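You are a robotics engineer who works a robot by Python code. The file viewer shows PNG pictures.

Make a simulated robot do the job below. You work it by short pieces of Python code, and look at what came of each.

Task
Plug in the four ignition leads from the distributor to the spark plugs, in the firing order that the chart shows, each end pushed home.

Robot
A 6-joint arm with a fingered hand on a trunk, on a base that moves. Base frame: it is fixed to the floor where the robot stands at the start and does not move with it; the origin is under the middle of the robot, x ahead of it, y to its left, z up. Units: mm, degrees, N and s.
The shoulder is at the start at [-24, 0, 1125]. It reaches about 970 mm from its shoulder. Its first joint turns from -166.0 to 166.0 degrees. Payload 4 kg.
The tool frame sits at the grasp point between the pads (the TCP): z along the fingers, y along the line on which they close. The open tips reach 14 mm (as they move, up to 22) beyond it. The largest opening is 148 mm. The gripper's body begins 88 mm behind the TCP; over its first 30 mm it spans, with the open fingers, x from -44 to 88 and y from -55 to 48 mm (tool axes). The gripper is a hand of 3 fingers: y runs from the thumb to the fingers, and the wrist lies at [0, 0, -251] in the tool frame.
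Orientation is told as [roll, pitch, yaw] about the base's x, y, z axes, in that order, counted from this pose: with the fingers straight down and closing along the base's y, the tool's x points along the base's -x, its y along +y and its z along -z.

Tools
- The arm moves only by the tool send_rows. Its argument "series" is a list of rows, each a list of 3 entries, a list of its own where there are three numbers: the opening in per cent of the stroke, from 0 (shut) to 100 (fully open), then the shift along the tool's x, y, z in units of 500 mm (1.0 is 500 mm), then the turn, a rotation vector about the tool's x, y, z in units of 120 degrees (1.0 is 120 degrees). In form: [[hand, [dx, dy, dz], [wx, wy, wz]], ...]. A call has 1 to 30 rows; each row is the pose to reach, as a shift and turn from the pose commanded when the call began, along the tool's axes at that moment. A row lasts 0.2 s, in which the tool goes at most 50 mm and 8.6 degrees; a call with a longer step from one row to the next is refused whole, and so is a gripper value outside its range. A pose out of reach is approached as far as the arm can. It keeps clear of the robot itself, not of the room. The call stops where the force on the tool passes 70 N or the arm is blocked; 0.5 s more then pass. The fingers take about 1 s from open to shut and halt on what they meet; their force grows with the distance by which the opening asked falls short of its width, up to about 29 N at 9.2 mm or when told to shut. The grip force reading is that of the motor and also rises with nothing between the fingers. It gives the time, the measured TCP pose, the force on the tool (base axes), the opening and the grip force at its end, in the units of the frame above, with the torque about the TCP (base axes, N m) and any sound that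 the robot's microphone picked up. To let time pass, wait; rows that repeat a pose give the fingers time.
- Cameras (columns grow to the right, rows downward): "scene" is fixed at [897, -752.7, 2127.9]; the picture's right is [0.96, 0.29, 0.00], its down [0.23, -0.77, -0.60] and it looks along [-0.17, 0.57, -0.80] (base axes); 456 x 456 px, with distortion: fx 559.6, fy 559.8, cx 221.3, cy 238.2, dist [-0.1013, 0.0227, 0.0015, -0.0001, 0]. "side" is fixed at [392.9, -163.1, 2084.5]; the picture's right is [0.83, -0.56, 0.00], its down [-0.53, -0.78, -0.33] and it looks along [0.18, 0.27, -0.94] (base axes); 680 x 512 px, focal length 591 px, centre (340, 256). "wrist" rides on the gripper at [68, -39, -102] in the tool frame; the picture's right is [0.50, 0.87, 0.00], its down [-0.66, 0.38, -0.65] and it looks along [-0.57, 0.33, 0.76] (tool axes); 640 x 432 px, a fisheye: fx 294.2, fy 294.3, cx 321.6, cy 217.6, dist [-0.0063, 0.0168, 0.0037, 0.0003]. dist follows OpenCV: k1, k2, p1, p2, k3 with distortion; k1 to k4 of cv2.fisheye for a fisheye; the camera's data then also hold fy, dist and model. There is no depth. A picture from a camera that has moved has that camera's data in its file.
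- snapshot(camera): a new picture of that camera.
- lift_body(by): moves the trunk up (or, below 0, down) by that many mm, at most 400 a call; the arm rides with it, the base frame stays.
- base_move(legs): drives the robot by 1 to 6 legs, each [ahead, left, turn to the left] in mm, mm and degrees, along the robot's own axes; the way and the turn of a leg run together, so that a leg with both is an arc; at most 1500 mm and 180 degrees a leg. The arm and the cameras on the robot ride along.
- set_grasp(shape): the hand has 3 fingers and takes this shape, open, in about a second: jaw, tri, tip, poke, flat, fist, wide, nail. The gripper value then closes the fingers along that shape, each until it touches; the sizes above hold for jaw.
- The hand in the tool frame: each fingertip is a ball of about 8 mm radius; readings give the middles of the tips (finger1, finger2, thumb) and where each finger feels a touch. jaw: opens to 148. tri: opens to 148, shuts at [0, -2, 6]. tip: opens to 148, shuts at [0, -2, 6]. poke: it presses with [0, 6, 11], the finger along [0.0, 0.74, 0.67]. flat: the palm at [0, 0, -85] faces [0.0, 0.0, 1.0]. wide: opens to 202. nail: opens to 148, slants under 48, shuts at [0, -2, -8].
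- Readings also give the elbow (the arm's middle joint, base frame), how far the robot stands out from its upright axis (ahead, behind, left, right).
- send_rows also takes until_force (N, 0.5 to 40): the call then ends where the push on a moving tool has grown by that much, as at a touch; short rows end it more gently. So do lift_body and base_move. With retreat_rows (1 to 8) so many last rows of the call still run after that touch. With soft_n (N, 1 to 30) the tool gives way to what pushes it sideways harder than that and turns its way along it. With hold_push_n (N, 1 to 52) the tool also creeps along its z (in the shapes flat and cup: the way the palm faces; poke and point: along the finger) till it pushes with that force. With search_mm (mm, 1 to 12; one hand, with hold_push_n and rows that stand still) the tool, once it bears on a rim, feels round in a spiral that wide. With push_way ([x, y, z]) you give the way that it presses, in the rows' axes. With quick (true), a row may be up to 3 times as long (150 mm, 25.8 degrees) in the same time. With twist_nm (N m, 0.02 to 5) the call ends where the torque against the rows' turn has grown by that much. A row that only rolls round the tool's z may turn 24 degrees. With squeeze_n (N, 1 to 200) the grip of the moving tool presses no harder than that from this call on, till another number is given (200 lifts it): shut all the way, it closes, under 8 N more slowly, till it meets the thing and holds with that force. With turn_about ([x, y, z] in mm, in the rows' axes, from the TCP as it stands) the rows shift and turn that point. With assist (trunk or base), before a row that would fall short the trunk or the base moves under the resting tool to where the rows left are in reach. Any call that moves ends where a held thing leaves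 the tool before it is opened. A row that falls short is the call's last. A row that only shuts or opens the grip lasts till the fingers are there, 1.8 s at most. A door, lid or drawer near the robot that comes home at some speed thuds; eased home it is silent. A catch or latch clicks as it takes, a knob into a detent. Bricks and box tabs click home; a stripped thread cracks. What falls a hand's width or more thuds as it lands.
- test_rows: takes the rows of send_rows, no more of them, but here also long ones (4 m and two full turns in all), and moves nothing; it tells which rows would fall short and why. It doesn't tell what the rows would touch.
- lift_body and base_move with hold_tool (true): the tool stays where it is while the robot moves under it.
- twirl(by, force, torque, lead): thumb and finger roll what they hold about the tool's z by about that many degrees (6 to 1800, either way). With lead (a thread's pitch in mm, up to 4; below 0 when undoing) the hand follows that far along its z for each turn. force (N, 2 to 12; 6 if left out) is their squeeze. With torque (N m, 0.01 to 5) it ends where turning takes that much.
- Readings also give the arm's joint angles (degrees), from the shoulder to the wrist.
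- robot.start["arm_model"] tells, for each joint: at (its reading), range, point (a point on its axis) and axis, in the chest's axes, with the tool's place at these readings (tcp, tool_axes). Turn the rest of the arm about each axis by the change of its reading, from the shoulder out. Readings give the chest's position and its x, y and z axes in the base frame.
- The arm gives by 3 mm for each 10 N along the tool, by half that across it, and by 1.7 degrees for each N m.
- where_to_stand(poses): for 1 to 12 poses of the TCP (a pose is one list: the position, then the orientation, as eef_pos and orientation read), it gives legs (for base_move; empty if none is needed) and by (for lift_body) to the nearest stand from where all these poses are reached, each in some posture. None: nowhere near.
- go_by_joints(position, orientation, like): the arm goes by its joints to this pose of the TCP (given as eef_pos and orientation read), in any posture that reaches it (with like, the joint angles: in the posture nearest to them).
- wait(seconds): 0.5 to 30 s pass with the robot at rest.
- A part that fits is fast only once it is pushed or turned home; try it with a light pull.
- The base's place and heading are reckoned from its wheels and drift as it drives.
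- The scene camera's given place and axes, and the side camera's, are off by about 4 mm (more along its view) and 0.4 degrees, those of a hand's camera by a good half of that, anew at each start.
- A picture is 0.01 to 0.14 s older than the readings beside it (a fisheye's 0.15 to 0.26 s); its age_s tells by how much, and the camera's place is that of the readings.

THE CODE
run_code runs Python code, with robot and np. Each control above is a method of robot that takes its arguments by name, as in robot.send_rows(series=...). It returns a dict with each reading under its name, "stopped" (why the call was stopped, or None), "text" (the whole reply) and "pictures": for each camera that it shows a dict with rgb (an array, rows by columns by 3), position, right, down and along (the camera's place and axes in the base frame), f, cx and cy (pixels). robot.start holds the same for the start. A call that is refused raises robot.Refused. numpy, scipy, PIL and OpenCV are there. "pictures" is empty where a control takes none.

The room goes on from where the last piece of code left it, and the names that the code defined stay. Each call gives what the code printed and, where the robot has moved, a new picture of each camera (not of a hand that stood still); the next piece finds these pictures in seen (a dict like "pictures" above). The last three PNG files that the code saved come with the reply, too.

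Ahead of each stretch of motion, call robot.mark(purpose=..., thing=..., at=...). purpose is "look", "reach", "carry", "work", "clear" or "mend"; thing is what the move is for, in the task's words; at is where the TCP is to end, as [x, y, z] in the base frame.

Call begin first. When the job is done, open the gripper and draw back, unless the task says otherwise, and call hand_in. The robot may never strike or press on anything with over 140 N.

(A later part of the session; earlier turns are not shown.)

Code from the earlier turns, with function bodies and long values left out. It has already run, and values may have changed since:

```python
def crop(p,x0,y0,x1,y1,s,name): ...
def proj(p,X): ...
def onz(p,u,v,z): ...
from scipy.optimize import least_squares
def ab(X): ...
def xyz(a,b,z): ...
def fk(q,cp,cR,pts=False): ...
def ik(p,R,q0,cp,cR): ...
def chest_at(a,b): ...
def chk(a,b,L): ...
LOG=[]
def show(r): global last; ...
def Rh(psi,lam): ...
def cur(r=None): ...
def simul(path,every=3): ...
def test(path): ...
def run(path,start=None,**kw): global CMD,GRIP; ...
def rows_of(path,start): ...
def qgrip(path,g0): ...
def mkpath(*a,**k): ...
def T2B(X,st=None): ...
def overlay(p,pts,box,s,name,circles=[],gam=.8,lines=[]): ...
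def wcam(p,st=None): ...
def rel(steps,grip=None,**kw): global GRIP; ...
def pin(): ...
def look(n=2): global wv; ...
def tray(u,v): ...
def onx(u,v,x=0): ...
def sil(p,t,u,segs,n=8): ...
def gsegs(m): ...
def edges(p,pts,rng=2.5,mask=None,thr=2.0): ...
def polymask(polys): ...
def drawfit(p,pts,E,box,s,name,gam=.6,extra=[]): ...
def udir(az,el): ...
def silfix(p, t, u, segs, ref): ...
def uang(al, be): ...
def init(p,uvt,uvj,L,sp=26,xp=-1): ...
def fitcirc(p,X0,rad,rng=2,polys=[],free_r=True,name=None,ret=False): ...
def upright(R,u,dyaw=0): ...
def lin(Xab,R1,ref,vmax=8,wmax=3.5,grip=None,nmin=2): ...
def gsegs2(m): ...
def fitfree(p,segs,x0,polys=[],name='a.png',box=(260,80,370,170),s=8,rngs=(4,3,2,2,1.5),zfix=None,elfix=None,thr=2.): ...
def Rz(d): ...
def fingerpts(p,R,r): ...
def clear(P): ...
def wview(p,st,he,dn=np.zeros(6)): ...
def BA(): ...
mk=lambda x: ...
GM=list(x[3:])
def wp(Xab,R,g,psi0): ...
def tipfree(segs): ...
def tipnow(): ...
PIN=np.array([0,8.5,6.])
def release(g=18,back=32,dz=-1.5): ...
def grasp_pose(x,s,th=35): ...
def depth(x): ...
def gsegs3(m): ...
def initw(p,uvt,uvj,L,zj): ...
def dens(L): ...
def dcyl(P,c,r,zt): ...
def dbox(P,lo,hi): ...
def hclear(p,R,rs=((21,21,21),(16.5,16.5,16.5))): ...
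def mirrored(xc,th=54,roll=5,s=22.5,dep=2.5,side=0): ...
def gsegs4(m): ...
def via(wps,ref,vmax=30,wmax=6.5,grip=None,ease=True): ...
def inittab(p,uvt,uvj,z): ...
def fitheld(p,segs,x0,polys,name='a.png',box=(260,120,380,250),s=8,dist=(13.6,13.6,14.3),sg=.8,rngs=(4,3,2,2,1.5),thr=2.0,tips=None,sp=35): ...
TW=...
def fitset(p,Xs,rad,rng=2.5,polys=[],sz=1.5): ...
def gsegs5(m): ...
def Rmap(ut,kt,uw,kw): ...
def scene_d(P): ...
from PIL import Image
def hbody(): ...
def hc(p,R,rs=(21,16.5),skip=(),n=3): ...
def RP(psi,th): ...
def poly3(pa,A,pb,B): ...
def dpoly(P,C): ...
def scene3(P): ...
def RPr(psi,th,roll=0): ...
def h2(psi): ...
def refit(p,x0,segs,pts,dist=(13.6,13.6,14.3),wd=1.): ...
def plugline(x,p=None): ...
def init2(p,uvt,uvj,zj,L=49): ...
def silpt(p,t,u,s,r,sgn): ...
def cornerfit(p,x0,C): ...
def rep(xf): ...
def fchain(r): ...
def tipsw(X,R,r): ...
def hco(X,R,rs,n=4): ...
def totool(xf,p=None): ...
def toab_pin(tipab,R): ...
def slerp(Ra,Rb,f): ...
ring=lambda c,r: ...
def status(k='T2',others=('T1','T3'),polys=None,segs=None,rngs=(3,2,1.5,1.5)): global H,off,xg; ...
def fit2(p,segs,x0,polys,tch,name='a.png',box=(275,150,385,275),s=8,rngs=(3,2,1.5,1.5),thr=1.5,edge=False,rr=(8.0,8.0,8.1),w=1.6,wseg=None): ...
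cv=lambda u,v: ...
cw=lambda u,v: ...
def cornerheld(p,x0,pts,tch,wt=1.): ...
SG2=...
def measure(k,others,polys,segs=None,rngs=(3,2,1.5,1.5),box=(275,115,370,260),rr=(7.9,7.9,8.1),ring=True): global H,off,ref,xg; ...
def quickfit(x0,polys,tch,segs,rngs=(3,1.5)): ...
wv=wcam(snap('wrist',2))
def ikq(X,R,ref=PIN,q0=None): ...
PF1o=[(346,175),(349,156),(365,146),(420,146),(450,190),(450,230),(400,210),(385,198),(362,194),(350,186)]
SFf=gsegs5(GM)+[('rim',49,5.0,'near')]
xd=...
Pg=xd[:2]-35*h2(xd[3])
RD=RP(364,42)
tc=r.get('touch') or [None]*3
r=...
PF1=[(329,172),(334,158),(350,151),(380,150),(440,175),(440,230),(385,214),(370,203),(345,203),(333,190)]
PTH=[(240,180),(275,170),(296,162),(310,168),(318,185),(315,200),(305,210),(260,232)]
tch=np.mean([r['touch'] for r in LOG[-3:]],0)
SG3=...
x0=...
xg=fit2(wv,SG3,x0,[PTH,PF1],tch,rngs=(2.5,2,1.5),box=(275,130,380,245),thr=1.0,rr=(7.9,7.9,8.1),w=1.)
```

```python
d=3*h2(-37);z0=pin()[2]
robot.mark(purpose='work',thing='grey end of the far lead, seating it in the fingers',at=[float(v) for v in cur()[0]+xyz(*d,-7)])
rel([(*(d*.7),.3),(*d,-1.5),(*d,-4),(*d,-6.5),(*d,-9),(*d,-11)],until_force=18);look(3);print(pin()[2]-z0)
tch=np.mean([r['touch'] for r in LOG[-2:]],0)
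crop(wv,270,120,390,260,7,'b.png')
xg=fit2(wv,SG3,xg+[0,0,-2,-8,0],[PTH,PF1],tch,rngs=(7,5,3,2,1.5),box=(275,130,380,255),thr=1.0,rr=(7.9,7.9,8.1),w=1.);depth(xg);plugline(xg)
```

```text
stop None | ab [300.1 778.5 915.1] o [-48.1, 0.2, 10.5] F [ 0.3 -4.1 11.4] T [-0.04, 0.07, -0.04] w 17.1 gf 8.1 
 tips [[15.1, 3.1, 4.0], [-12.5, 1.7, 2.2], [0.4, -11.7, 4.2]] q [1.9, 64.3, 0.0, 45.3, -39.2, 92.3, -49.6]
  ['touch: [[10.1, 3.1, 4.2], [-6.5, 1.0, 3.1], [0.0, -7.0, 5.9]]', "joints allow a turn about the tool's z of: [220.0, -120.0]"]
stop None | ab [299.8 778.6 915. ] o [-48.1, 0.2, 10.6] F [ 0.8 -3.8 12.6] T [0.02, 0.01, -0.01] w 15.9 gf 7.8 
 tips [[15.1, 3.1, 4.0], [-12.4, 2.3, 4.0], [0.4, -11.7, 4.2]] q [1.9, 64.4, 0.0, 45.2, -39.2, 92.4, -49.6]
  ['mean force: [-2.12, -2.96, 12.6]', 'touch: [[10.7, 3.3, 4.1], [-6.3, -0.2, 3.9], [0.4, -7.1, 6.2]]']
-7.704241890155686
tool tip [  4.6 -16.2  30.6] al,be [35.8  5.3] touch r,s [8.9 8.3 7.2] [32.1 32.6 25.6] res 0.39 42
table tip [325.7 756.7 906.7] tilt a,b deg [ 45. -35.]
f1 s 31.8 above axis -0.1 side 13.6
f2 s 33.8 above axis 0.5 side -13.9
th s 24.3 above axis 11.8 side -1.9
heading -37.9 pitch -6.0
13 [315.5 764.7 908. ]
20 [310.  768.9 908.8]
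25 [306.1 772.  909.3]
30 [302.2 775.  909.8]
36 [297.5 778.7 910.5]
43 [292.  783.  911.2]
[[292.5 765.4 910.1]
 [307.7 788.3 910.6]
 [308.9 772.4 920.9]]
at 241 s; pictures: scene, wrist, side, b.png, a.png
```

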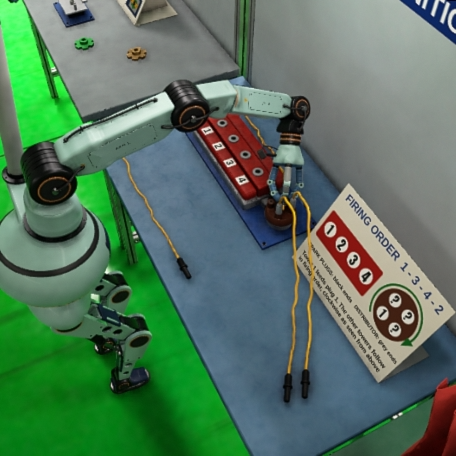

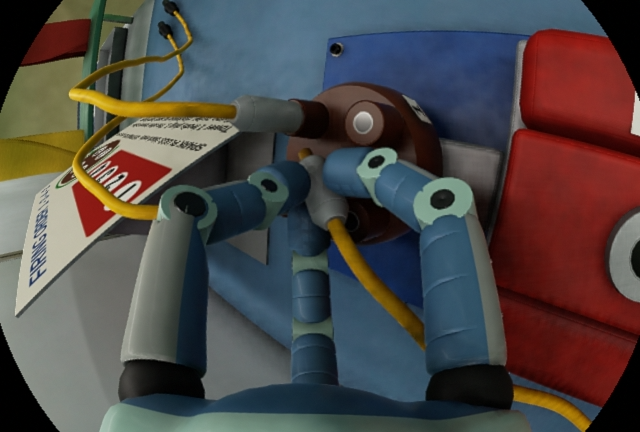

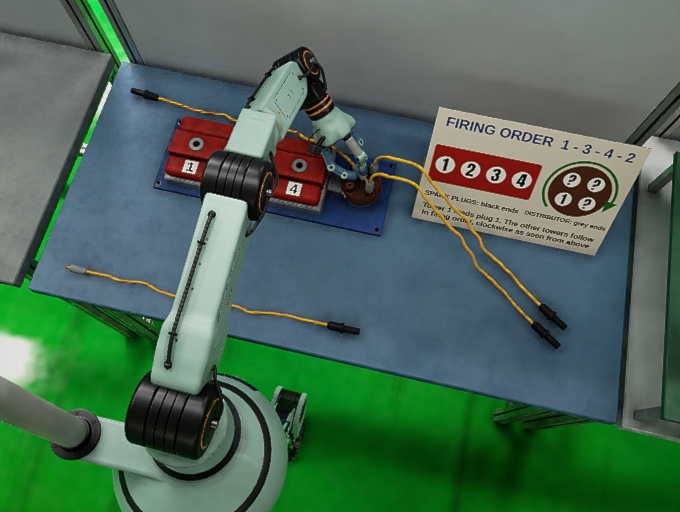

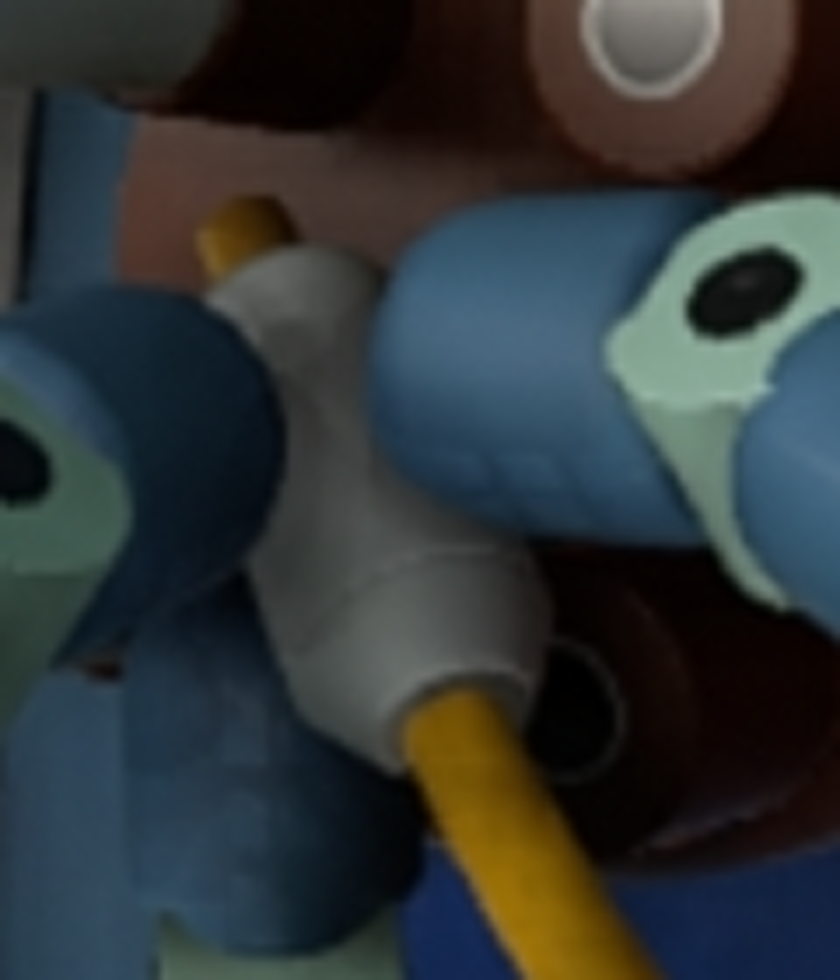

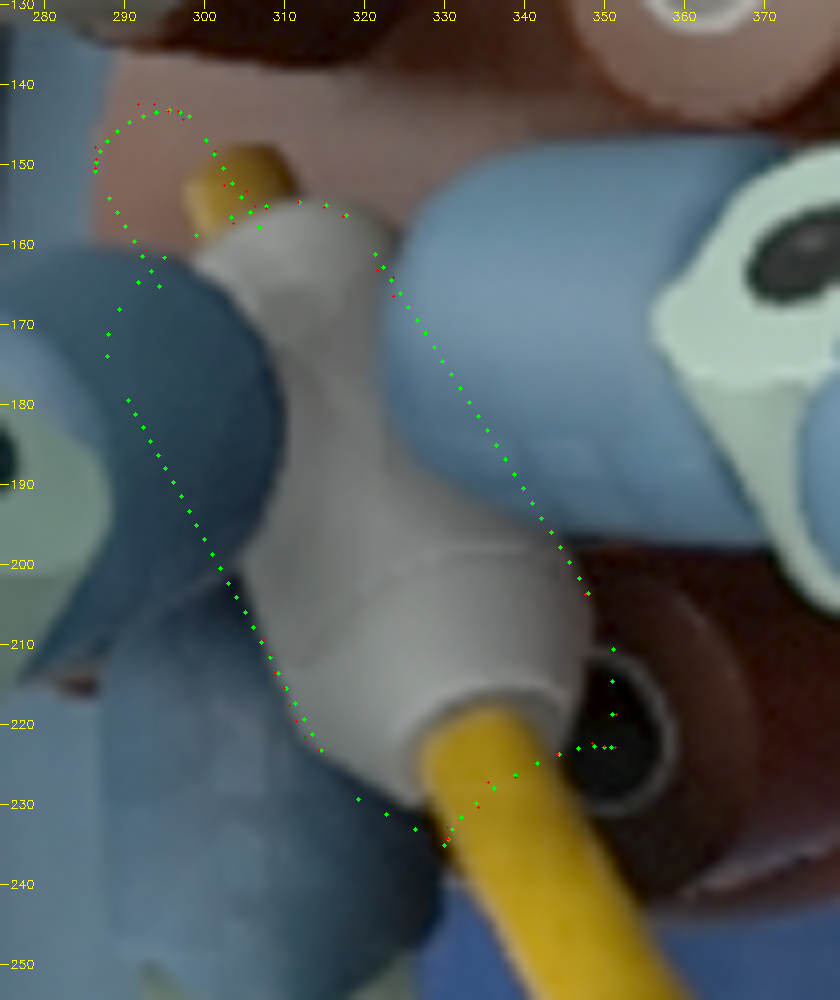

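```python
PF1b=[(321,172),(326,154),(345,146),(380,145),(440,175),(440,230),(385,208),(365,199),(340,197),(325,188)]
PTHb=[(240,180),(275,163),(292,160),(305,168),(312,182),(309,195),(300,204),(260,232)]
x0=cornerheld(wv,np.array([2,-8,33,22,3.]),[(0,3.5,1,(309,148.5)),(0,3.5,-1,(297,154.5)),(43.1,8.5,1,(347,202)),(43.1,8.5,-1,(311.5,219.5)),(49,5,1,(346,218.5)),(49,5,-1,(324,230))],tch)
xg=fit2(wv,SG2,x0,[PTHb,PF1b],tch,rngs=(2.5,2,1.5),box=(275,130,380,245),thr=1.0,rr=(7.9,7.9,8.1),w=1.);depth(xg);plugline(xg)
```

```text
init [ 2.6 -9.9 35.8 21.2  0.2] 2.0
tool tip [ 2.3 -8.6 36.3] al,be [19.4 -0. ] touch r,s [8.1 9.  8.9] [34.2 33.9 29. ] res 0.24 58
table tip [326.1 759.1 897.2] tilt a,b deg [ 44.6 -28.5]
f1 s 34.3 above axis -0.3 side 12.8
f2 s 34.0 above axis 0.5 side -14.7
th s 29.2 above axis 13.6 side -1.9
heading -32.5 pitch -22.5
13 [316.  765.6 902.1]
20 [310.6 769.  904.8]
25 [306.7 771.5 906.7]
30 [302.8 774.  908.7]
36 [298.1 777.  911. ]
43 [292.7 780.5 913.6]
[[292.5 765.4 910.1]
 [307.7 788.3 910.6]
 [308.9 772.4 920.9]]
at 241 s; pictures: a.png
```

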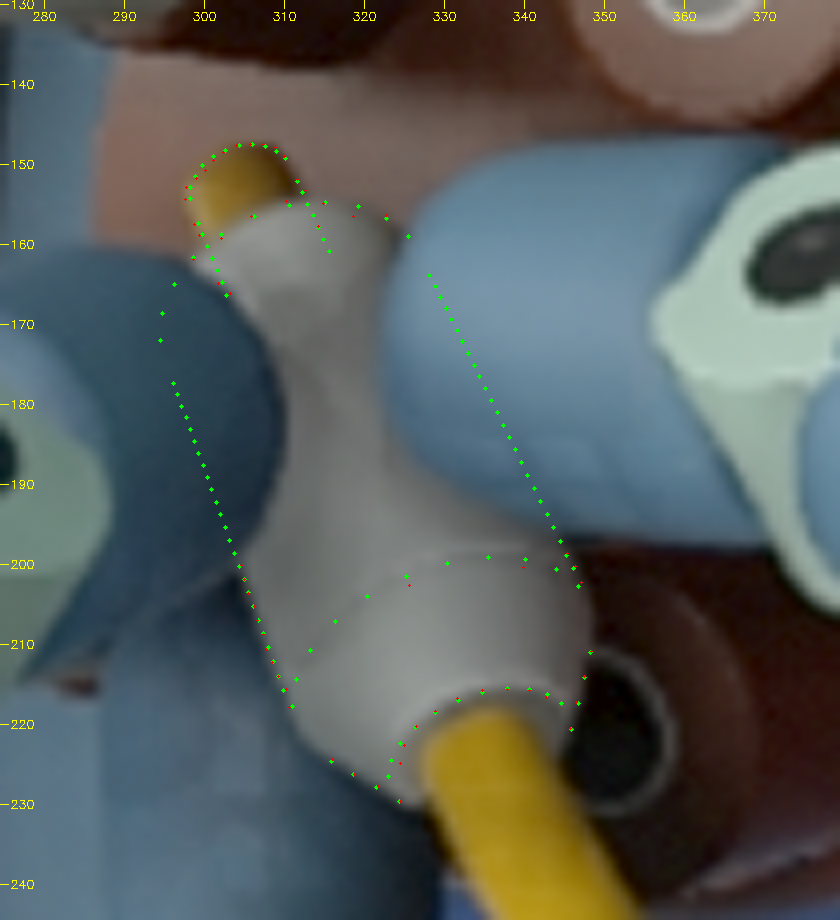

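```python
rel([(0,0,0)]*4,squeeze_n=3);print(pin()[2]-z0)
rel([(0,0,0)]*2,squeeze_n=9);look(3)
tch=np.mean([r['touch'] for r in LOG[-2:]],0)
xg=fit2(wv,SG2,xg,[PTHb,PF1b],tch,rngs=(5,3,2,1.5),box=(275,130,380,245),thr=1.0,rr=(7.9,7.9,8.1),w=1.);depth(xg);plugline(xg)
```

```text
stop None | ab [299.8 779.5 910.8] o [-48.1, 0.3, 10.6] F [ 0.9 -2.2  3.5] T [0.0, -0.01, 0.0] w 18.1 gf 2.9 
 tips [[13.9, 8.5, 5.2], [-12.0, 7.1, 4.2], [0.1, -15.2, 5.3]] q [1.9, 64.6, 0.0, 45.2, -39.2, 92.2, -49.6]
  ['mean force: [-1.79, -2.93, 8.71]', 'touch: [[9.5, 7.5, 3.6], [-6.7, 3.4, 5.4], [0.1, -9.3, 5.9]]', "joints allow a turn about the tool's z of: [220.0, -120.0]"]
-11.904163195220121
stop None | ab [300.5 777.9 910.1] o [-48.1, 0.2, 10.6] F [ 3.  -1.3  2.5] T [-0.04, 0.01, 0.01] w 16.5 gf 9.3 
 tips [[13.9, 7.5, 5.1], [-10.6, 6.1, 4.5], [0.5, -13.6, 5.1]] q [1.9, 64.6, 0.0, 45.4, -39.2, 92.0, -49.4]
  ['mean force: [0.52, -2.02, 2.08]', 'touch: [[9.4, 2.7, 4.1], [-6.1, 2.7, 4.5], [-0.7, -9.2, 6.1]]', "joints allow a turn about the tool's z of: [220.0, -120.0]"]
stop None | ab [300.4 777.9 910. ] o [-48.1, 0.2, 10.6] F [ 2.8 -0.5  2.1] T [0.01, -0.06, 0.0] w 16.5 gf 8.9 
 tips [[13.9, 7.5, 5.1], [-11.0, 5.9, 3.5], [0.5, -13.6, 5.1]] q [1.9, 64.6, 0.0, 45.4, -39.2, 91.9, -49.4]
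  ['mean force: [1.27, -2.23, 2.53]', 'touch: [[9.4, 2.1, 4.7], [-5.8, 1.8, 3.8], [0.3, -8.7, 5.7]]']
tool tip [ 1.4 -9.9 33.4] al,be [21.7 -1.9] touch r,s [7.  8.4 9.6] [31.7 31.4 25.8] res 0.4 41
table tip [326.1 759.8 895.1] tilt a,b deg [ 46.3 -27.3]
f1 s 33.1 above axis -5.7 side 11.4
f2 s 33.2 above axis -3.6 side -13.5
th s 24.9 above axis 13.9 side -1.7
heading -30.5 pitch -20.2
13 [315.6 766.  899.5]
20 [309.9 769.3 902. ]
25 [305.9 771.7 903.7]
30 [301.8 774.1 905.4]
36 [297.  776.9 907.5]
43 [291.3 780.3 909.9]
[[291.8 766.8 901.1]
 [305.1 787.9 903.2]
 [311.  770.6 916.7]]
at 244 s; pictures: scene, wrist, side, a.png
```

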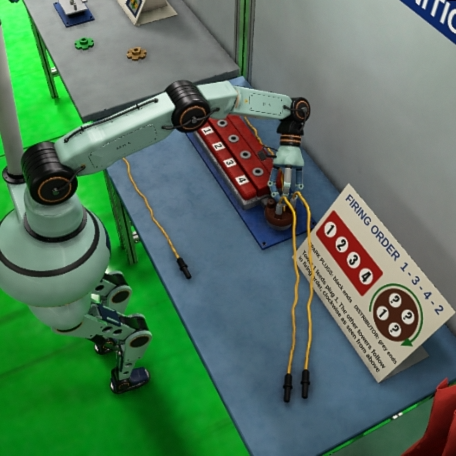

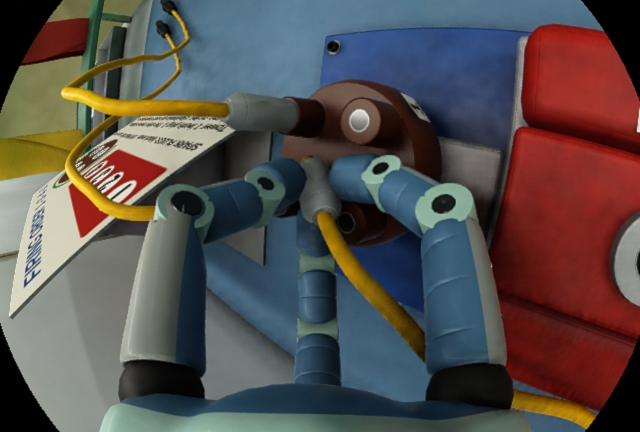

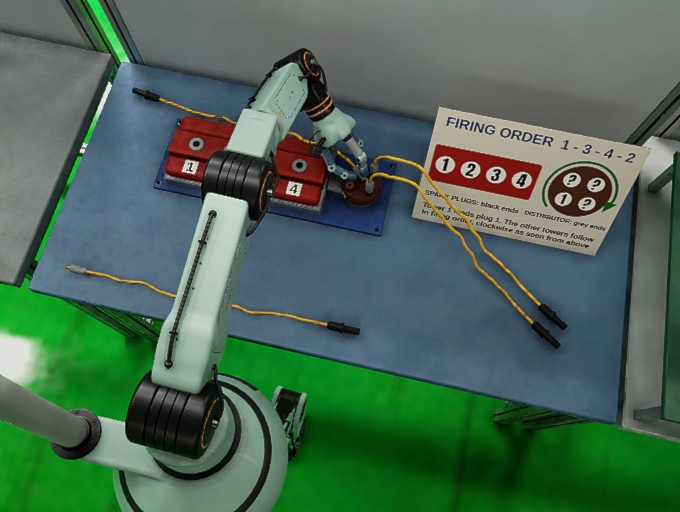

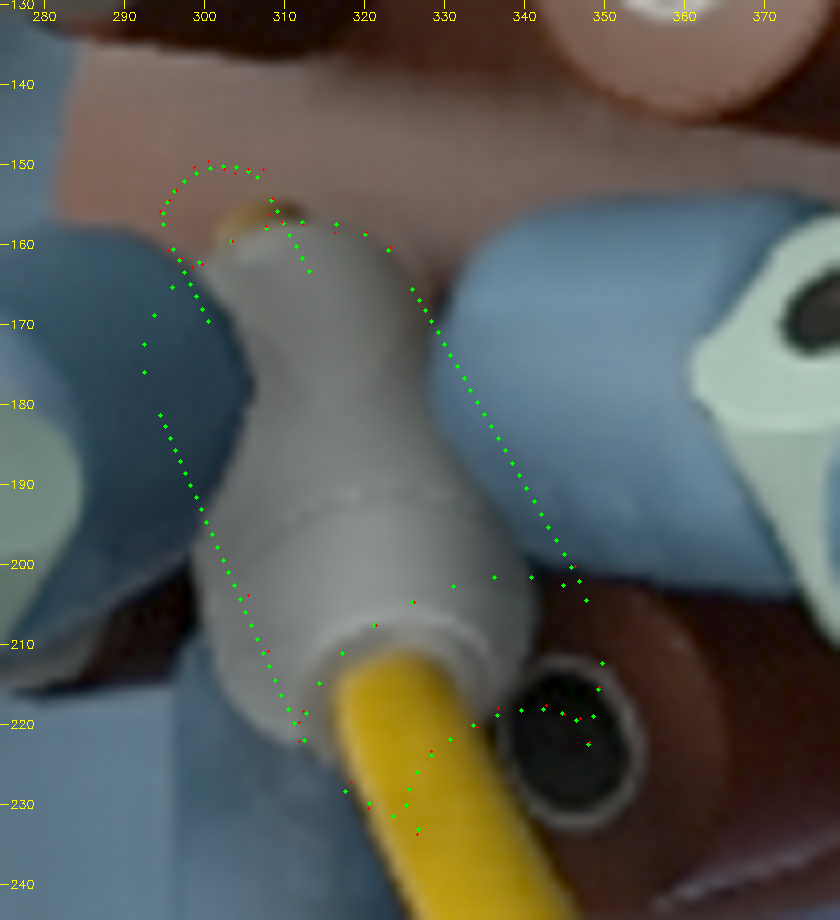

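```python
PF1c=[(327,176),(332,162),(348,153),(380,153),(440,175),(440,230),(385,214),(365,206),(343,203),(333,192)]
PTHc=[(240,180),(270,158),(287,157),(301,164),(308,177),(305,190),(298,200),(260,228)]
SG4=[('side',13,8.5,43.1,8.5),('side',43.1,8.5,49,5),('rim',13,8.5,'near'),('rim',49,5.,'near'),('rim',43.1,8.5,'near'),('rim',43.1,8.5,'far'),('rim',0,3.5,'near')]
x0=cornerheld(wv,np.array([1,-3,37,7,0.]),[(0,3.5,1,(313,156.5)),(0,3.5,-1,(301.5,161)),(43.1,8.5,1,(340.5,199)),(43.1,8.5,-1,(301,213)),(49,5,1,(335.5,212)),(49,5,-1,(312.5,221))],tch)
xg=fit2(wv,SG4[:5]+SG4[6:],x0,[PTHc,PF1c],tch,rngs=(2.5,2,1.5),box=(275,130,380,245),thr=1.0,rr=(7.9,7.9,8.1),w=1.);depth(xg);plugline(xg)
```

```text
init [-1.3 -5.5 37.8  8.7 -6. ] 1.4
tool tip [-1.4 -4.8 37.4] al,be [ 7.8 -5.5] touch r,s [8.  8.2 8.6] [34.5 33.3 30.6] res 0.25 48
table tip [327.2 762.3 888.6] tilt a,b deg [ 42.7 -20.9]
f1 s 35.0 above axis -7.8 side 12.0
f2 s 34.0 above axis -6.0 side -12.9
th s 30.8 above axis 13.1 side -1.1
heading -26.0 pitch -34.0
13 [317.5 767.  895.8]
20 [312.3 769.6 899.7]
25 [308.6 771.4 902.5]
30 [304.9 773.2 905.3]
36 [300.4 775.4 908.7]
43 [295.2 778.  912.6]
[[291.8 766.8 901.1]
 [305.1 787.9 903.2]
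 [311.  770.6 916.7]]
at 244 s; pictures: a.png
```

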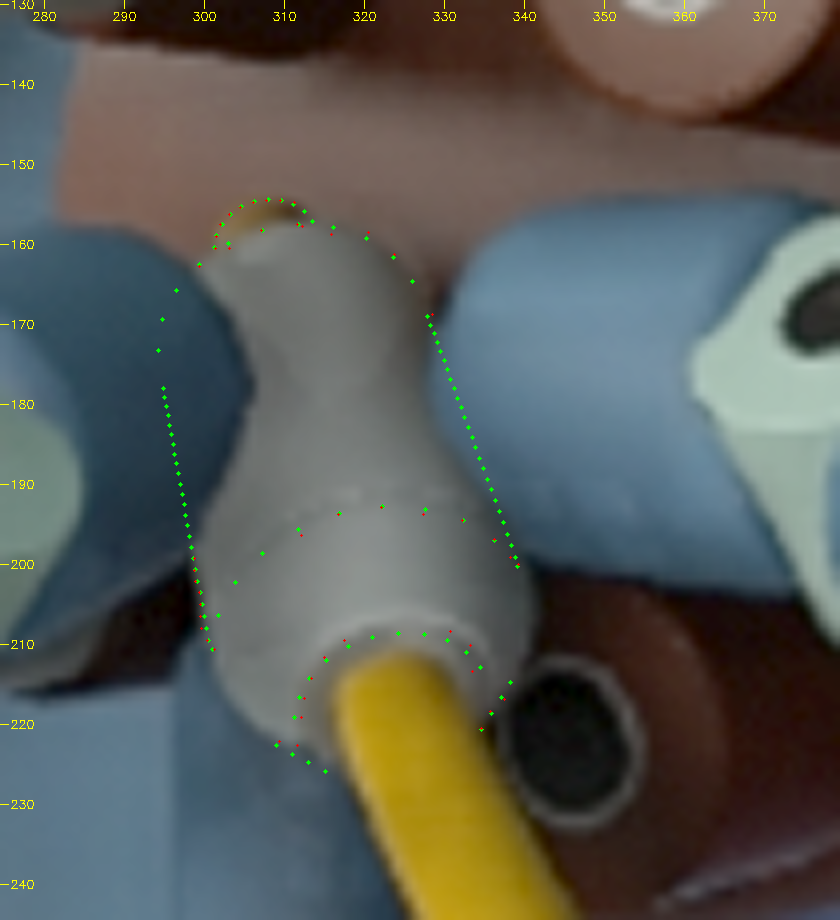

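```python
ref=xg[:3].copy();pp,R=cur();u=uang(*xg[3:5])
R1=upright(R,uang(xg[3]+3,xg[4]+1),-36)
print('thumb dir',np.degrees(np.arctan2(*ab(-R1[:,1])[1::-1])).round())
t0=tipnow();H=TW['T3']+[-1,1.5,1]
path=via([(t0+[-1,1,12],slerp(R,R1,.1)),((311,773,915),slerp(R,R1,.55)),(H+[0,0,8],R1)],ref,vmax=14,wmax=7,grip=0)
cl=[hc(p,Ri,(14,),n=1)[0][:2] for g,p,Ri in path];print(cl);simul(path,every=4)
print(hc(xyz(*(TW['T3']+[0,0,-13]))-R1@ref,R1,(14,),n=4))
assert min(c[1] for c in cl[2:])>2
path=[(0.,p,Ri) for g,p,Ri in path]
robot.mark(purpose='carry',thing='grey end of the far lead to the tower for plug 3',at=[float(v) for v in path[-1][1]])
run(path,squeeze_n=18);look(3)
crop(wv,260,110,390,260,7,'b.png')
tch=np.mean([r['touch'] for r in LOG[-2:]],0)
xg=fit2(wv,SG4[:5]+SG4[6:],xg,[PTHc,PF1c],tch,rngs=(6,4,3,2,1.5),box=(275,115,380,245),thr=1.0,rr=(7.7,7.7,7.9),w=1.,s=7);depth(xg)
```

```text
thumb dir -67.0
[('T3', -1.4), ('T3', 7.1), ('bootT4', 7.1), ('bootT4', 8.6), ('bootT4', 10.8), ('bootT4', 12.3), ('bootT4', 13.6), ('bootT4', 15.0), ('bootT4', 16.6), ('cordC', 15.2), ('cordC', 14.6), ('cordC', 14.6)]
0 [301. 778. 915.] [  2.  63.   0.  47. -38.  91. -49.] 0.0
4 [301. 782. 946.] [  9.  51.   0.  57. -19.  79. -45.] 0.0
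8 [296. 784. 952.] [ 17.  41.   0.  72.   3.  61. -48.] 0.0
11 [291. 784. 949.] [ 21.  38.   0.  80.  17.  51. -54.] 0.0
rows 12 max joint step 6.6
[('bootT2', 7.1, [0, -39, -27]), ('cordC', 8.4, [0, -48, -38]), ('T3', 9.9, [0, -16, 4]), ('bootT4', 12.6, [-25, 15, -17])]
stop None | ab [290.7 786.  949.7] o [10.6, 4.5, -22.7] F [-0.3 -0.2  0. ] T [-0.05, -0.02, -0.02] w 17.3 gf 18.0 
 tips [[14.8, 4.7, 6.0], [-10.0, 4.1, 3.3], [0.1, -11.0, 3.5]] q [20.6, 38.2, 0.0, 79.6, 16.9, 51.7, -53.5]
  ['touch: [[11.5, 3.8, 4.1], [-4.9, 2.9, 4.1], [1.3, -6.9, 3.9]]', "joints allow a turn about the tool's z of: [220.0, -110.0]"]
stop None | ab [290.5 785.8 949.7] o [10.6, 4.5, -22.6] F [-0.4  0.1 -0.7] T [-0.06, 0.03, 0.02] w 17.0 gf 18.0 
 tips [[15.1, 6.9, 4.9], [-8.5, 4.5, 4.0], [0.1, -11.0, 3.5]] q [20.6, 38.2, 0.0, 79.5, 16.9, 51.7, -53.5]
  ['mean force: [0.37, -0.1, -0.42]', 'touch: [[11.2, 3.9, 3.9], [-4.5, 3.1, 3.8], [1.0, -6.3, 4.0]]']
tool tip [ 0.8 -4.8 36.2] al,be [10.1 -4.3] touch r,s [8.5 8.2 7.7] [33.9 32.6 31.4] res 0.4 31
table tip [286.4 786.1 913.4] tilt a,b deg [-0.4  0.4]
f1 s 33.9 above axis -6.0 side 11.8
f2 s 32.5 above axis -3.5 side -11.8
th s 31.0 above axis 11.8 side -3.0
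at 250 s; pictures: scene, wrist, side, b.png, a.png
```

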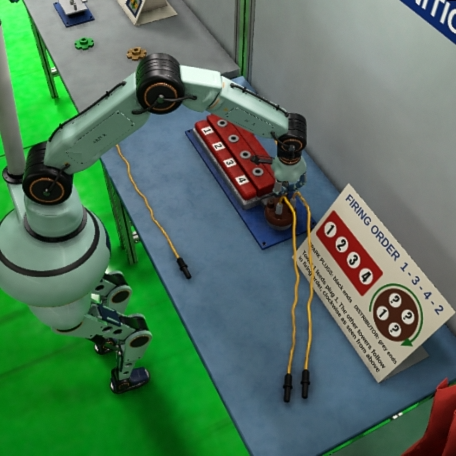

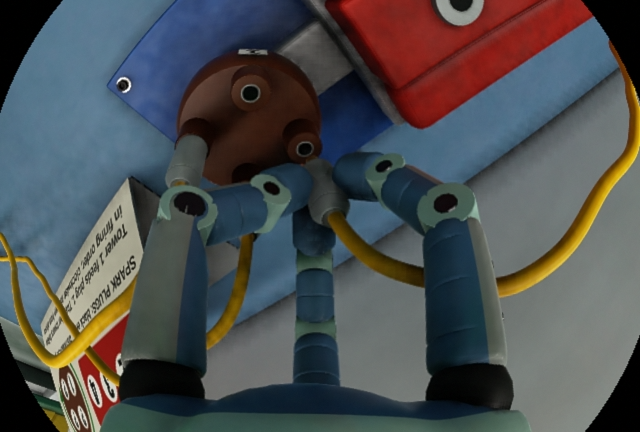

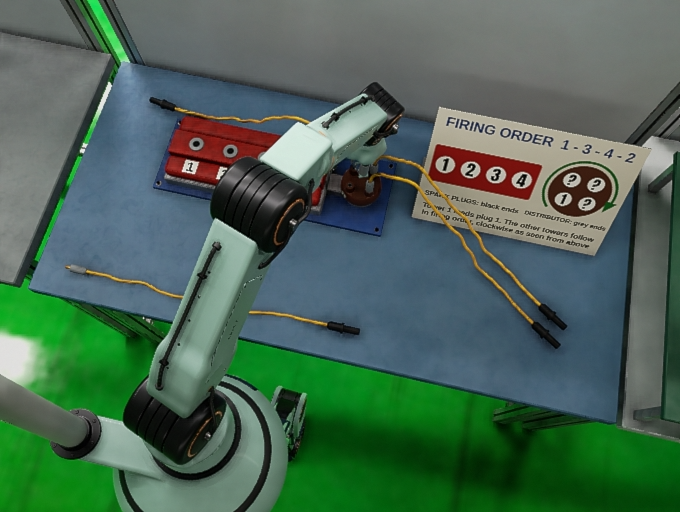

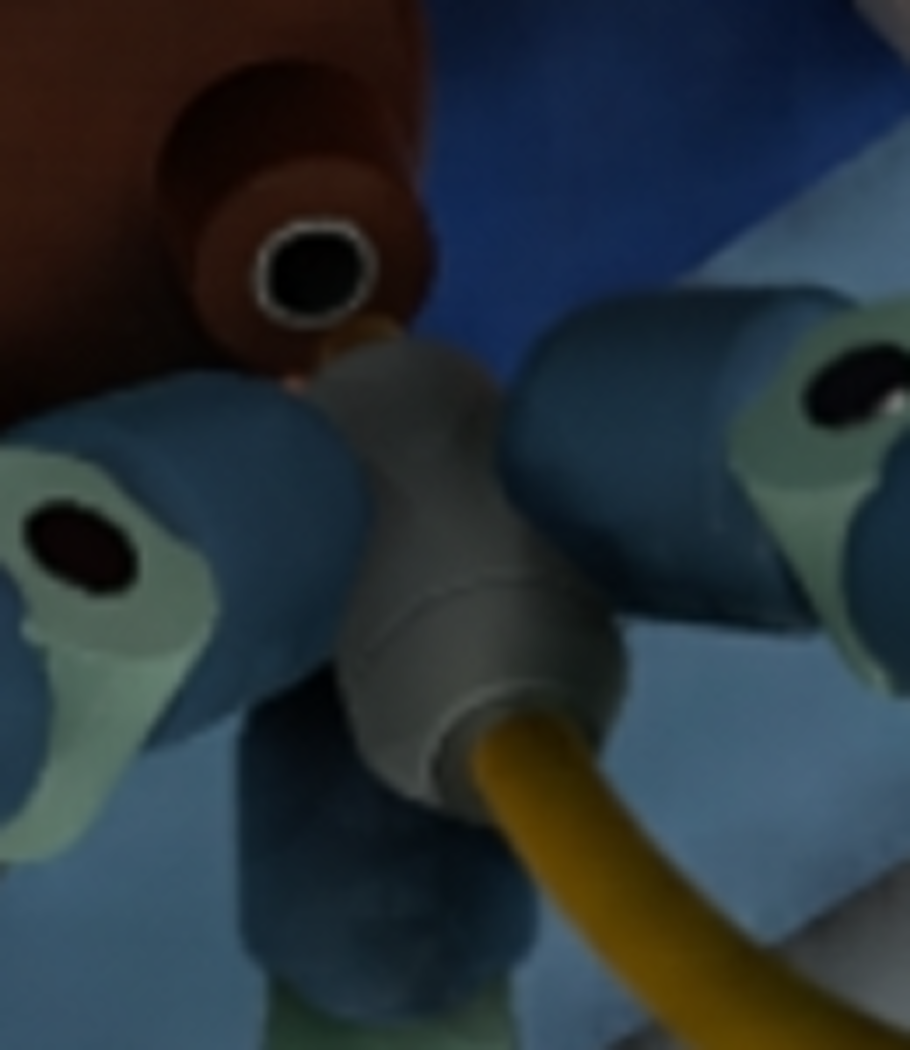

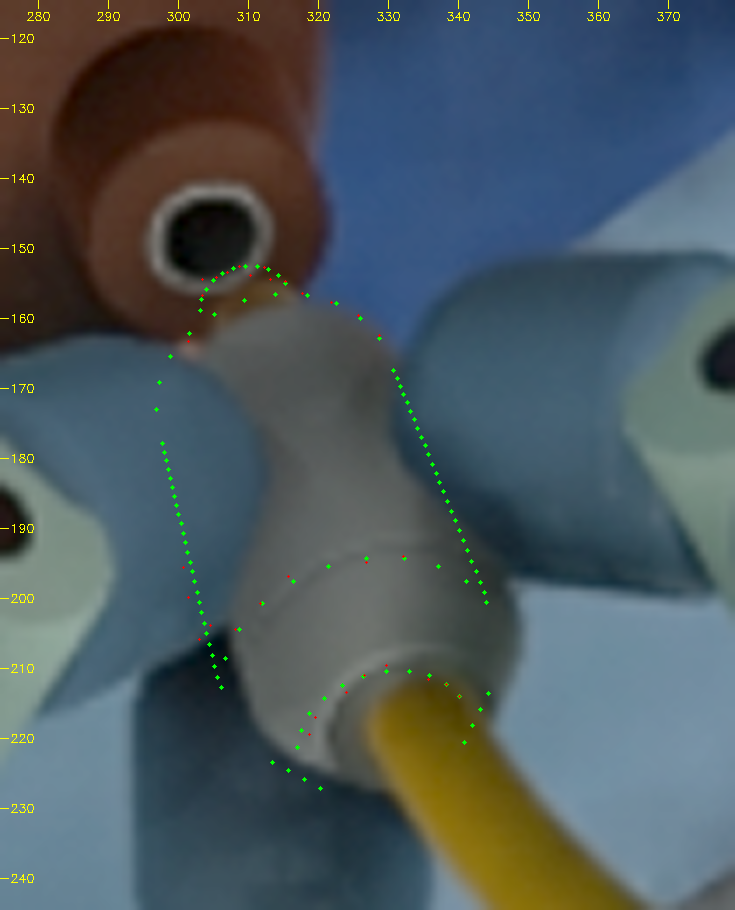

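```python
def circfit(p,x0,C,tch=None,rr=7.8,wt=.7,free=None):
    """C: list of (s,r,[(u,v)..]) points on projected circles"""
    pp,R=p['st'];t_=np.linspace(0,2*np.pi,181)
    def f(x):
        u=R@uang(*x[3:5]);t=pp+R@x[:3];e1=np.cross(u,R[:,0]);e1/=np.linalg.norm(e1);e2=np.cross(u,e1);r=[]
        for s,rad,pts in C:
            A=proj(p,t-s*u+rad*(np.outer(np.cos(t_),e1)+np.outer(np.sin(t_),e2)));c=A.mean(0)
            for q in pts:
                i=np.linalg.norm(A[:-1]-q,axis=1).argmin();T=A[i+1]-A[i];T/=np.linalg.norm(T);d=np.array(q)-A[i];r.append(d[0]*T[1]-d[1]*T[0])
        if tch is not None:
            uu=uang(*x[3:5]);d=tch-x[:3];r+=list((np.linalg.norm(d-np.outer(d@uu,uu),axis=1)-rr)*wt)
        return np.array(r)
    s=least_squares(f,x0,diff_step=None,x_scale=[1,1,1,2,2]);print('circfit',s.x.round(1),'res',np.abs(s.fun).mean().round(2),np.abs(s.fun).max().round(1));return s.x
h=lambda L:[(u-.5,v-.5) for u,v in L]
C=[(0,3.5,h([(306,160.5),(309,156.8),(313,155.2),(316.5,156.3)])),(13,8.5,h([(305,163.8),(310,160.2),(315,158.4),(320,158.3),(326,160.5),(330,165)])),(43.1,8.5,h([(308.5,205),(312,200),(320,195.3),(330,192.7),(338,193),(349,205),(348,211),(310,215)])),(49,5,h([(321,219),(323,214.5),(328,211),(334,209.5),(340,211),(344,215)]))]
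x0=circfit(wv,xg,C,tch)
PF1d=[(329,174),(334,160),(350,150),(380,149),(440,175),(440,230),(375,202),(348,200),(338,190)]
PTHd=[(240,190),(270,164),(290,161),(304,165),(314,180),(312,193),(306,205),(270,228)]
SG5=[('side',13,8.5,43.1,8.5),('rim',13,8.5,'near'),('rim',49,5.,'near'),('rim',43.1,8.5,'near'),('rim',0,3.5,'near')]
xg=fit2(wv,SG5,x0,[PTHd,PF1d],tch,rngs=(1.5,1.2),box=(275,115,380,245),thr=1.0,rr=(7.7,7.7,7.9),w=1.,s=7);depth(xg)
off=fitset(wv,[TW['T1'],TW['T3']],3.7,rng=4,sz=3);H=TW['T3']+off;print(tipnow()-H,last['time_s'])
```

```text
circfit [ 0.1 -3.2 35.6  8.3 -6.9] res 0.56 1.7
tool tip [-0.  -3.2 36.8] al,be [ 9.5 -6.1] touch r,s [7.9 8.2 9.1] [34.5 32.7 31.8] res 0.21 32
table tip [286.4 788.  913.1] tilt a,b deg [1.  1.7]
f1 s 34.5 above axis -4.7 side 11.5
f2 s 32.5 above axis -2.1 side -12.0
th s 31.4 above axis 13.2 side -3.2
set offset [-2.7  0.7  1.2] res 0.4
[-0.6  3.2  9.3] 247.9
at 250 s; pictures: a.png
```

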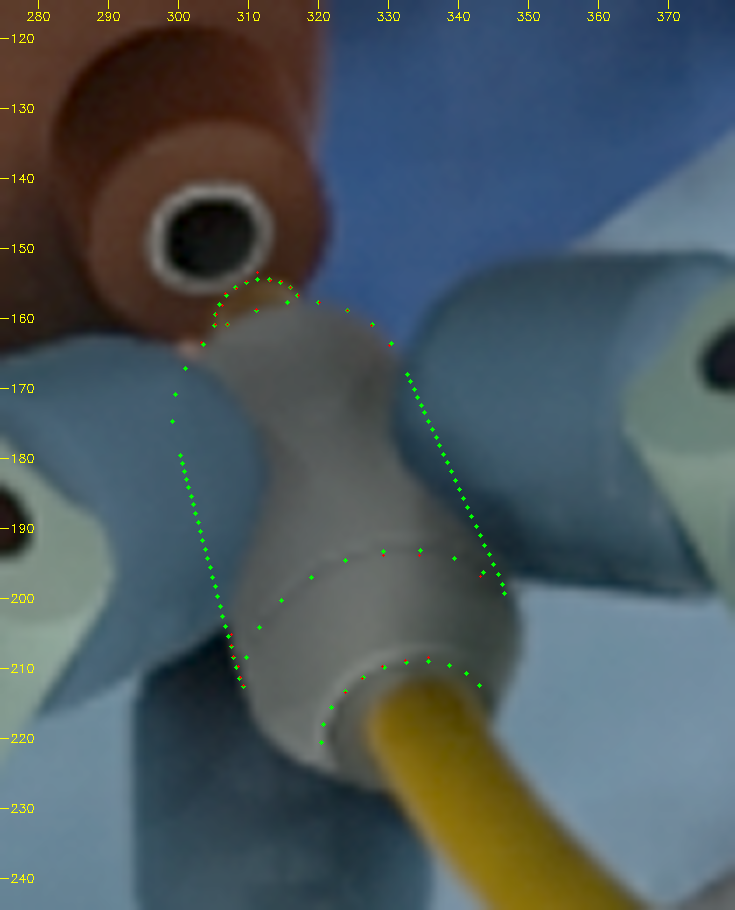

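```python
ref=xg[:3].copy();R1=upright(cur()[1],uang(*xg[3:5]))
robot.mark(purpose='work',thing='grey end of the far lead into its tower',at=[float(v) for v in xyz(*(H+[0,0,-13]))-R1@ref])
run(lin(H+[0,0,4],R1,ref,vmax=3));look(2)
tch=np.mean([r['touch'] for r in LOG[-2:]],0);xo=xg.copy()
xg=fit2(wv,SG5,xg,[PTHd,PF1d],tch,rngs=(2.5,1.5,1.2),box=(275,115,380,245),thr=1.0,rr=(7.7,7.7,7.9),w=1.,s=7);ref=xg[:3].copy()
off=fitset(wv,[TW['T1'],TW['T3']],3.7,rng=3,sz=3,polys=[[(300,166),(308,155),(318,154),(330,165),(330,200),(300,200)]]);H=TW['T3']+off;e=H-tipnow();print('err',e,(xg-xo).round(1))
if np.hypot(*e[:2])<2.5 and np.linalg.norm(xg[:3]-xo[:3])<2:
    rel([(e[0],e[1],-1.5)]+[(e[0],e[1],e[2]-z) for z in(0,2.5,5,7.5)],until_force=5)
    print('tip - hole',(tipnow()-H).round(1))
```

```text
stop None | ab [293.6 784.3 944.4] o [10.0, 6.0, -22.6] F [-0.4  0.6  0.9] T [-0.03, -0.02, 0.01] w 17.3 gf 17.9 
 tips [[14.1, 10.4, 5.6], [-10.0, 2.1, 4.0], [-0.2, -10.8, 2.7]] q [20.9, 39.3, 0.0, 78.4, 17.2, 53.4, -53.8]
  ['touch: [[9.6, 5.3, 4.2], [-5.0, 1.0, 4.1], [2.0, -6.0, 4.5]]', "joints allow a turn about the tool's z of: [220.0, -110.0]"]
stop None | ab [293.9 784.5 944.6] o [9.9, 6.0, -22.6] F [-0.2  0.4 -0.5] T [-0.03, -0.01, -0.02] w 17.3 gf 18.3 
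 tips [[13.9, 9.3, 4.5], [-10.6, 1.3, 3.1], [-0.2, -10.8, 2.7]] q [20.9, 39.3, 0.0, 78.3, 17.2, 53.5, -53.8]
  ['mean force: [0.04, -0.18, -0.51]', 'touch: [[9.8, 6.2, 4.0], [-4.3, 1.2, 2.9], [0.4, -4.7, 3.9]]']
tool tip [-0.5 -2.3 36.9] al,be [ 9.7 -6.7] touch r,s [6.7 8.3 8.7] [34.6 32.8 31.7] res 0.2 36
table tip [289.2 786.8 908. ] tilt a,b deg [0.6 0.4]
set offset [-0.6  1.3  1.4] res 0.4
err [-0.1 -1.4 -4. ] [-0.5  0.8  0.1  0.2 -0.6]
stop stopped in row 5: the force on the tool changed by as much as was asked; the commanded pose now lies on the row's line, as far along as the tool got | ab [291.  780.9 940.2] o [10.0, 6.0, -22.6] F [ 0.2 -0.6  1.1] T [-0.02, -0.01, 0.01] w 12.4 gf 17.7 
 tips [[13.0, 11.4, 6.2], [-8.0, -4.2, 0.4], [0.2, -8.3, 3.5]] q [20.9, 39.4, 0.0, 79.0, 17.4, 52.7, -54.1]
  ['touch: [[8.6, 8.7, 4.8], [-4.0, -1.7, 3.4], [-0.7, -3.0, 2.7]]', "joints allow a turn about the tool's z of: [220.0, -110.0]", "stopped in row 5: the force on the tool changed by as much as was asked; the commanded pose now lies on the row's line, as far along as the tool got"]
tip - hole [-2.8 -2.1 -0.3]
at 258 s; pictures: scene, wrist, side, a.png
```

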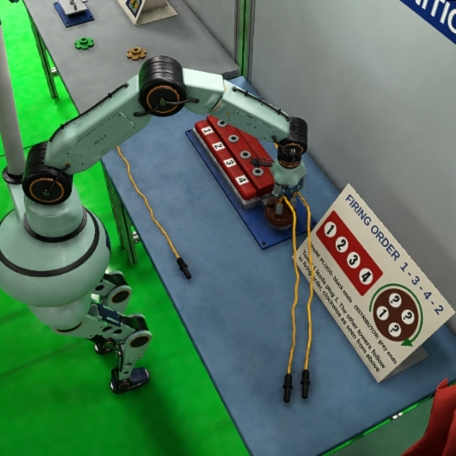

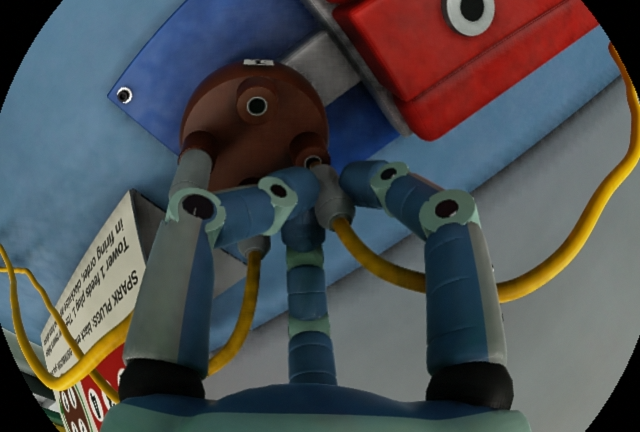

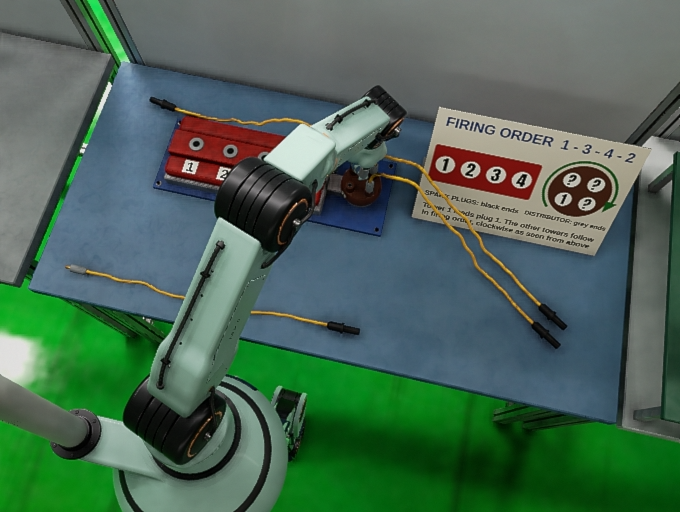

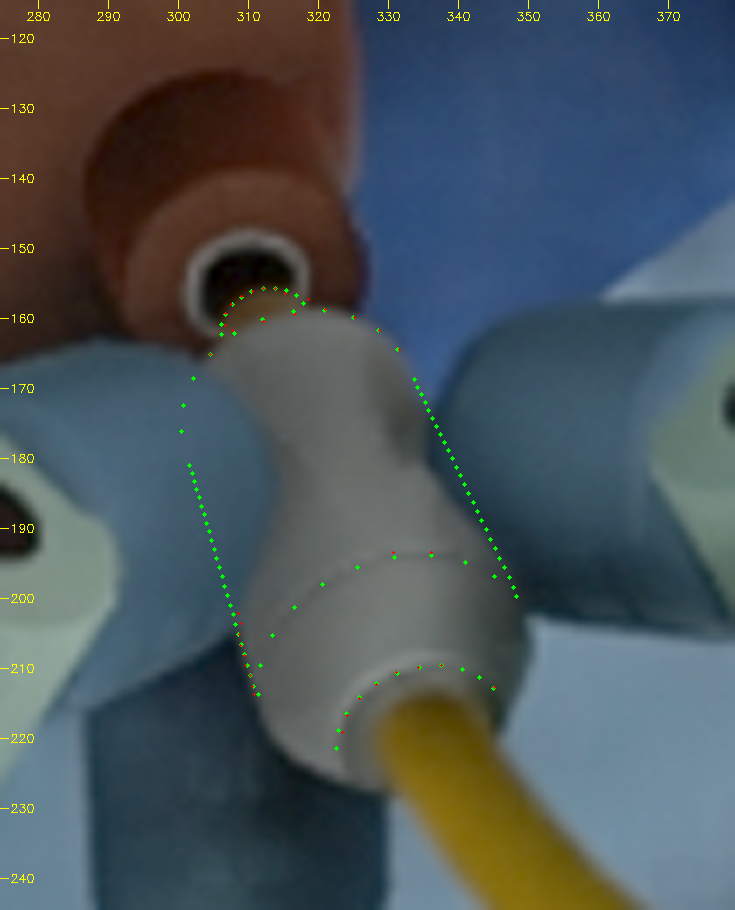

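```python
rel([(0,0,0)]*3,squeeze_n=6);look(2)
crop(wv,260,110,390,260,7,'b.png')
```

```text
stop None | ab [291.  781.2 939.4] o [10.0, 6.0, -22.6] F [ 0.2 -0.3  2.3] T [-0.03, -0.02, 0.0] w 11.2 gf 6.0 
 tips [[14.2, 11.8, 7.0], [-7.9, -3.5, 2.2], [-0.1, -8.2, 3.9]] q [20.9, 39.4, 0.0, 79.0, 17.4, 52.8, -54.0]
  ['mean force: [-0.04, -0.71, 2.11]', 'touch: [[9.7, 9.2, 5.4], [-3.6, -2.0, 4.9], [-1.2, -4.2, 3.9]]', "joints allow a turn about the tool's z of: [220.0, -110.0]"]
stop None | ab [291.1 781.2 939.7] o [10.0, 6.0, -22.6] F [ 0.3 -0.6  3.7] T [-0.01, 0.02, -0.03] w 10.0 gf 6.5 
 tips [[14.8, 12.0, 7.5], [-7.9, -3.5, 2.2], [-0.1, -8.2, 3.9]] q [20.9, 39.3, 0.0, 79.0, 17.4, 52.8, -54.0]
  ['mean force: [-0.15, -0.88, 3.25]', 'touch: [[9.3, 8.6, 5.8], [-4.8, -0.8, 5.0], [-0.8, -3.2, 3.8]]']
at 259 s; pictures: scene, wrist, side, b.png
```

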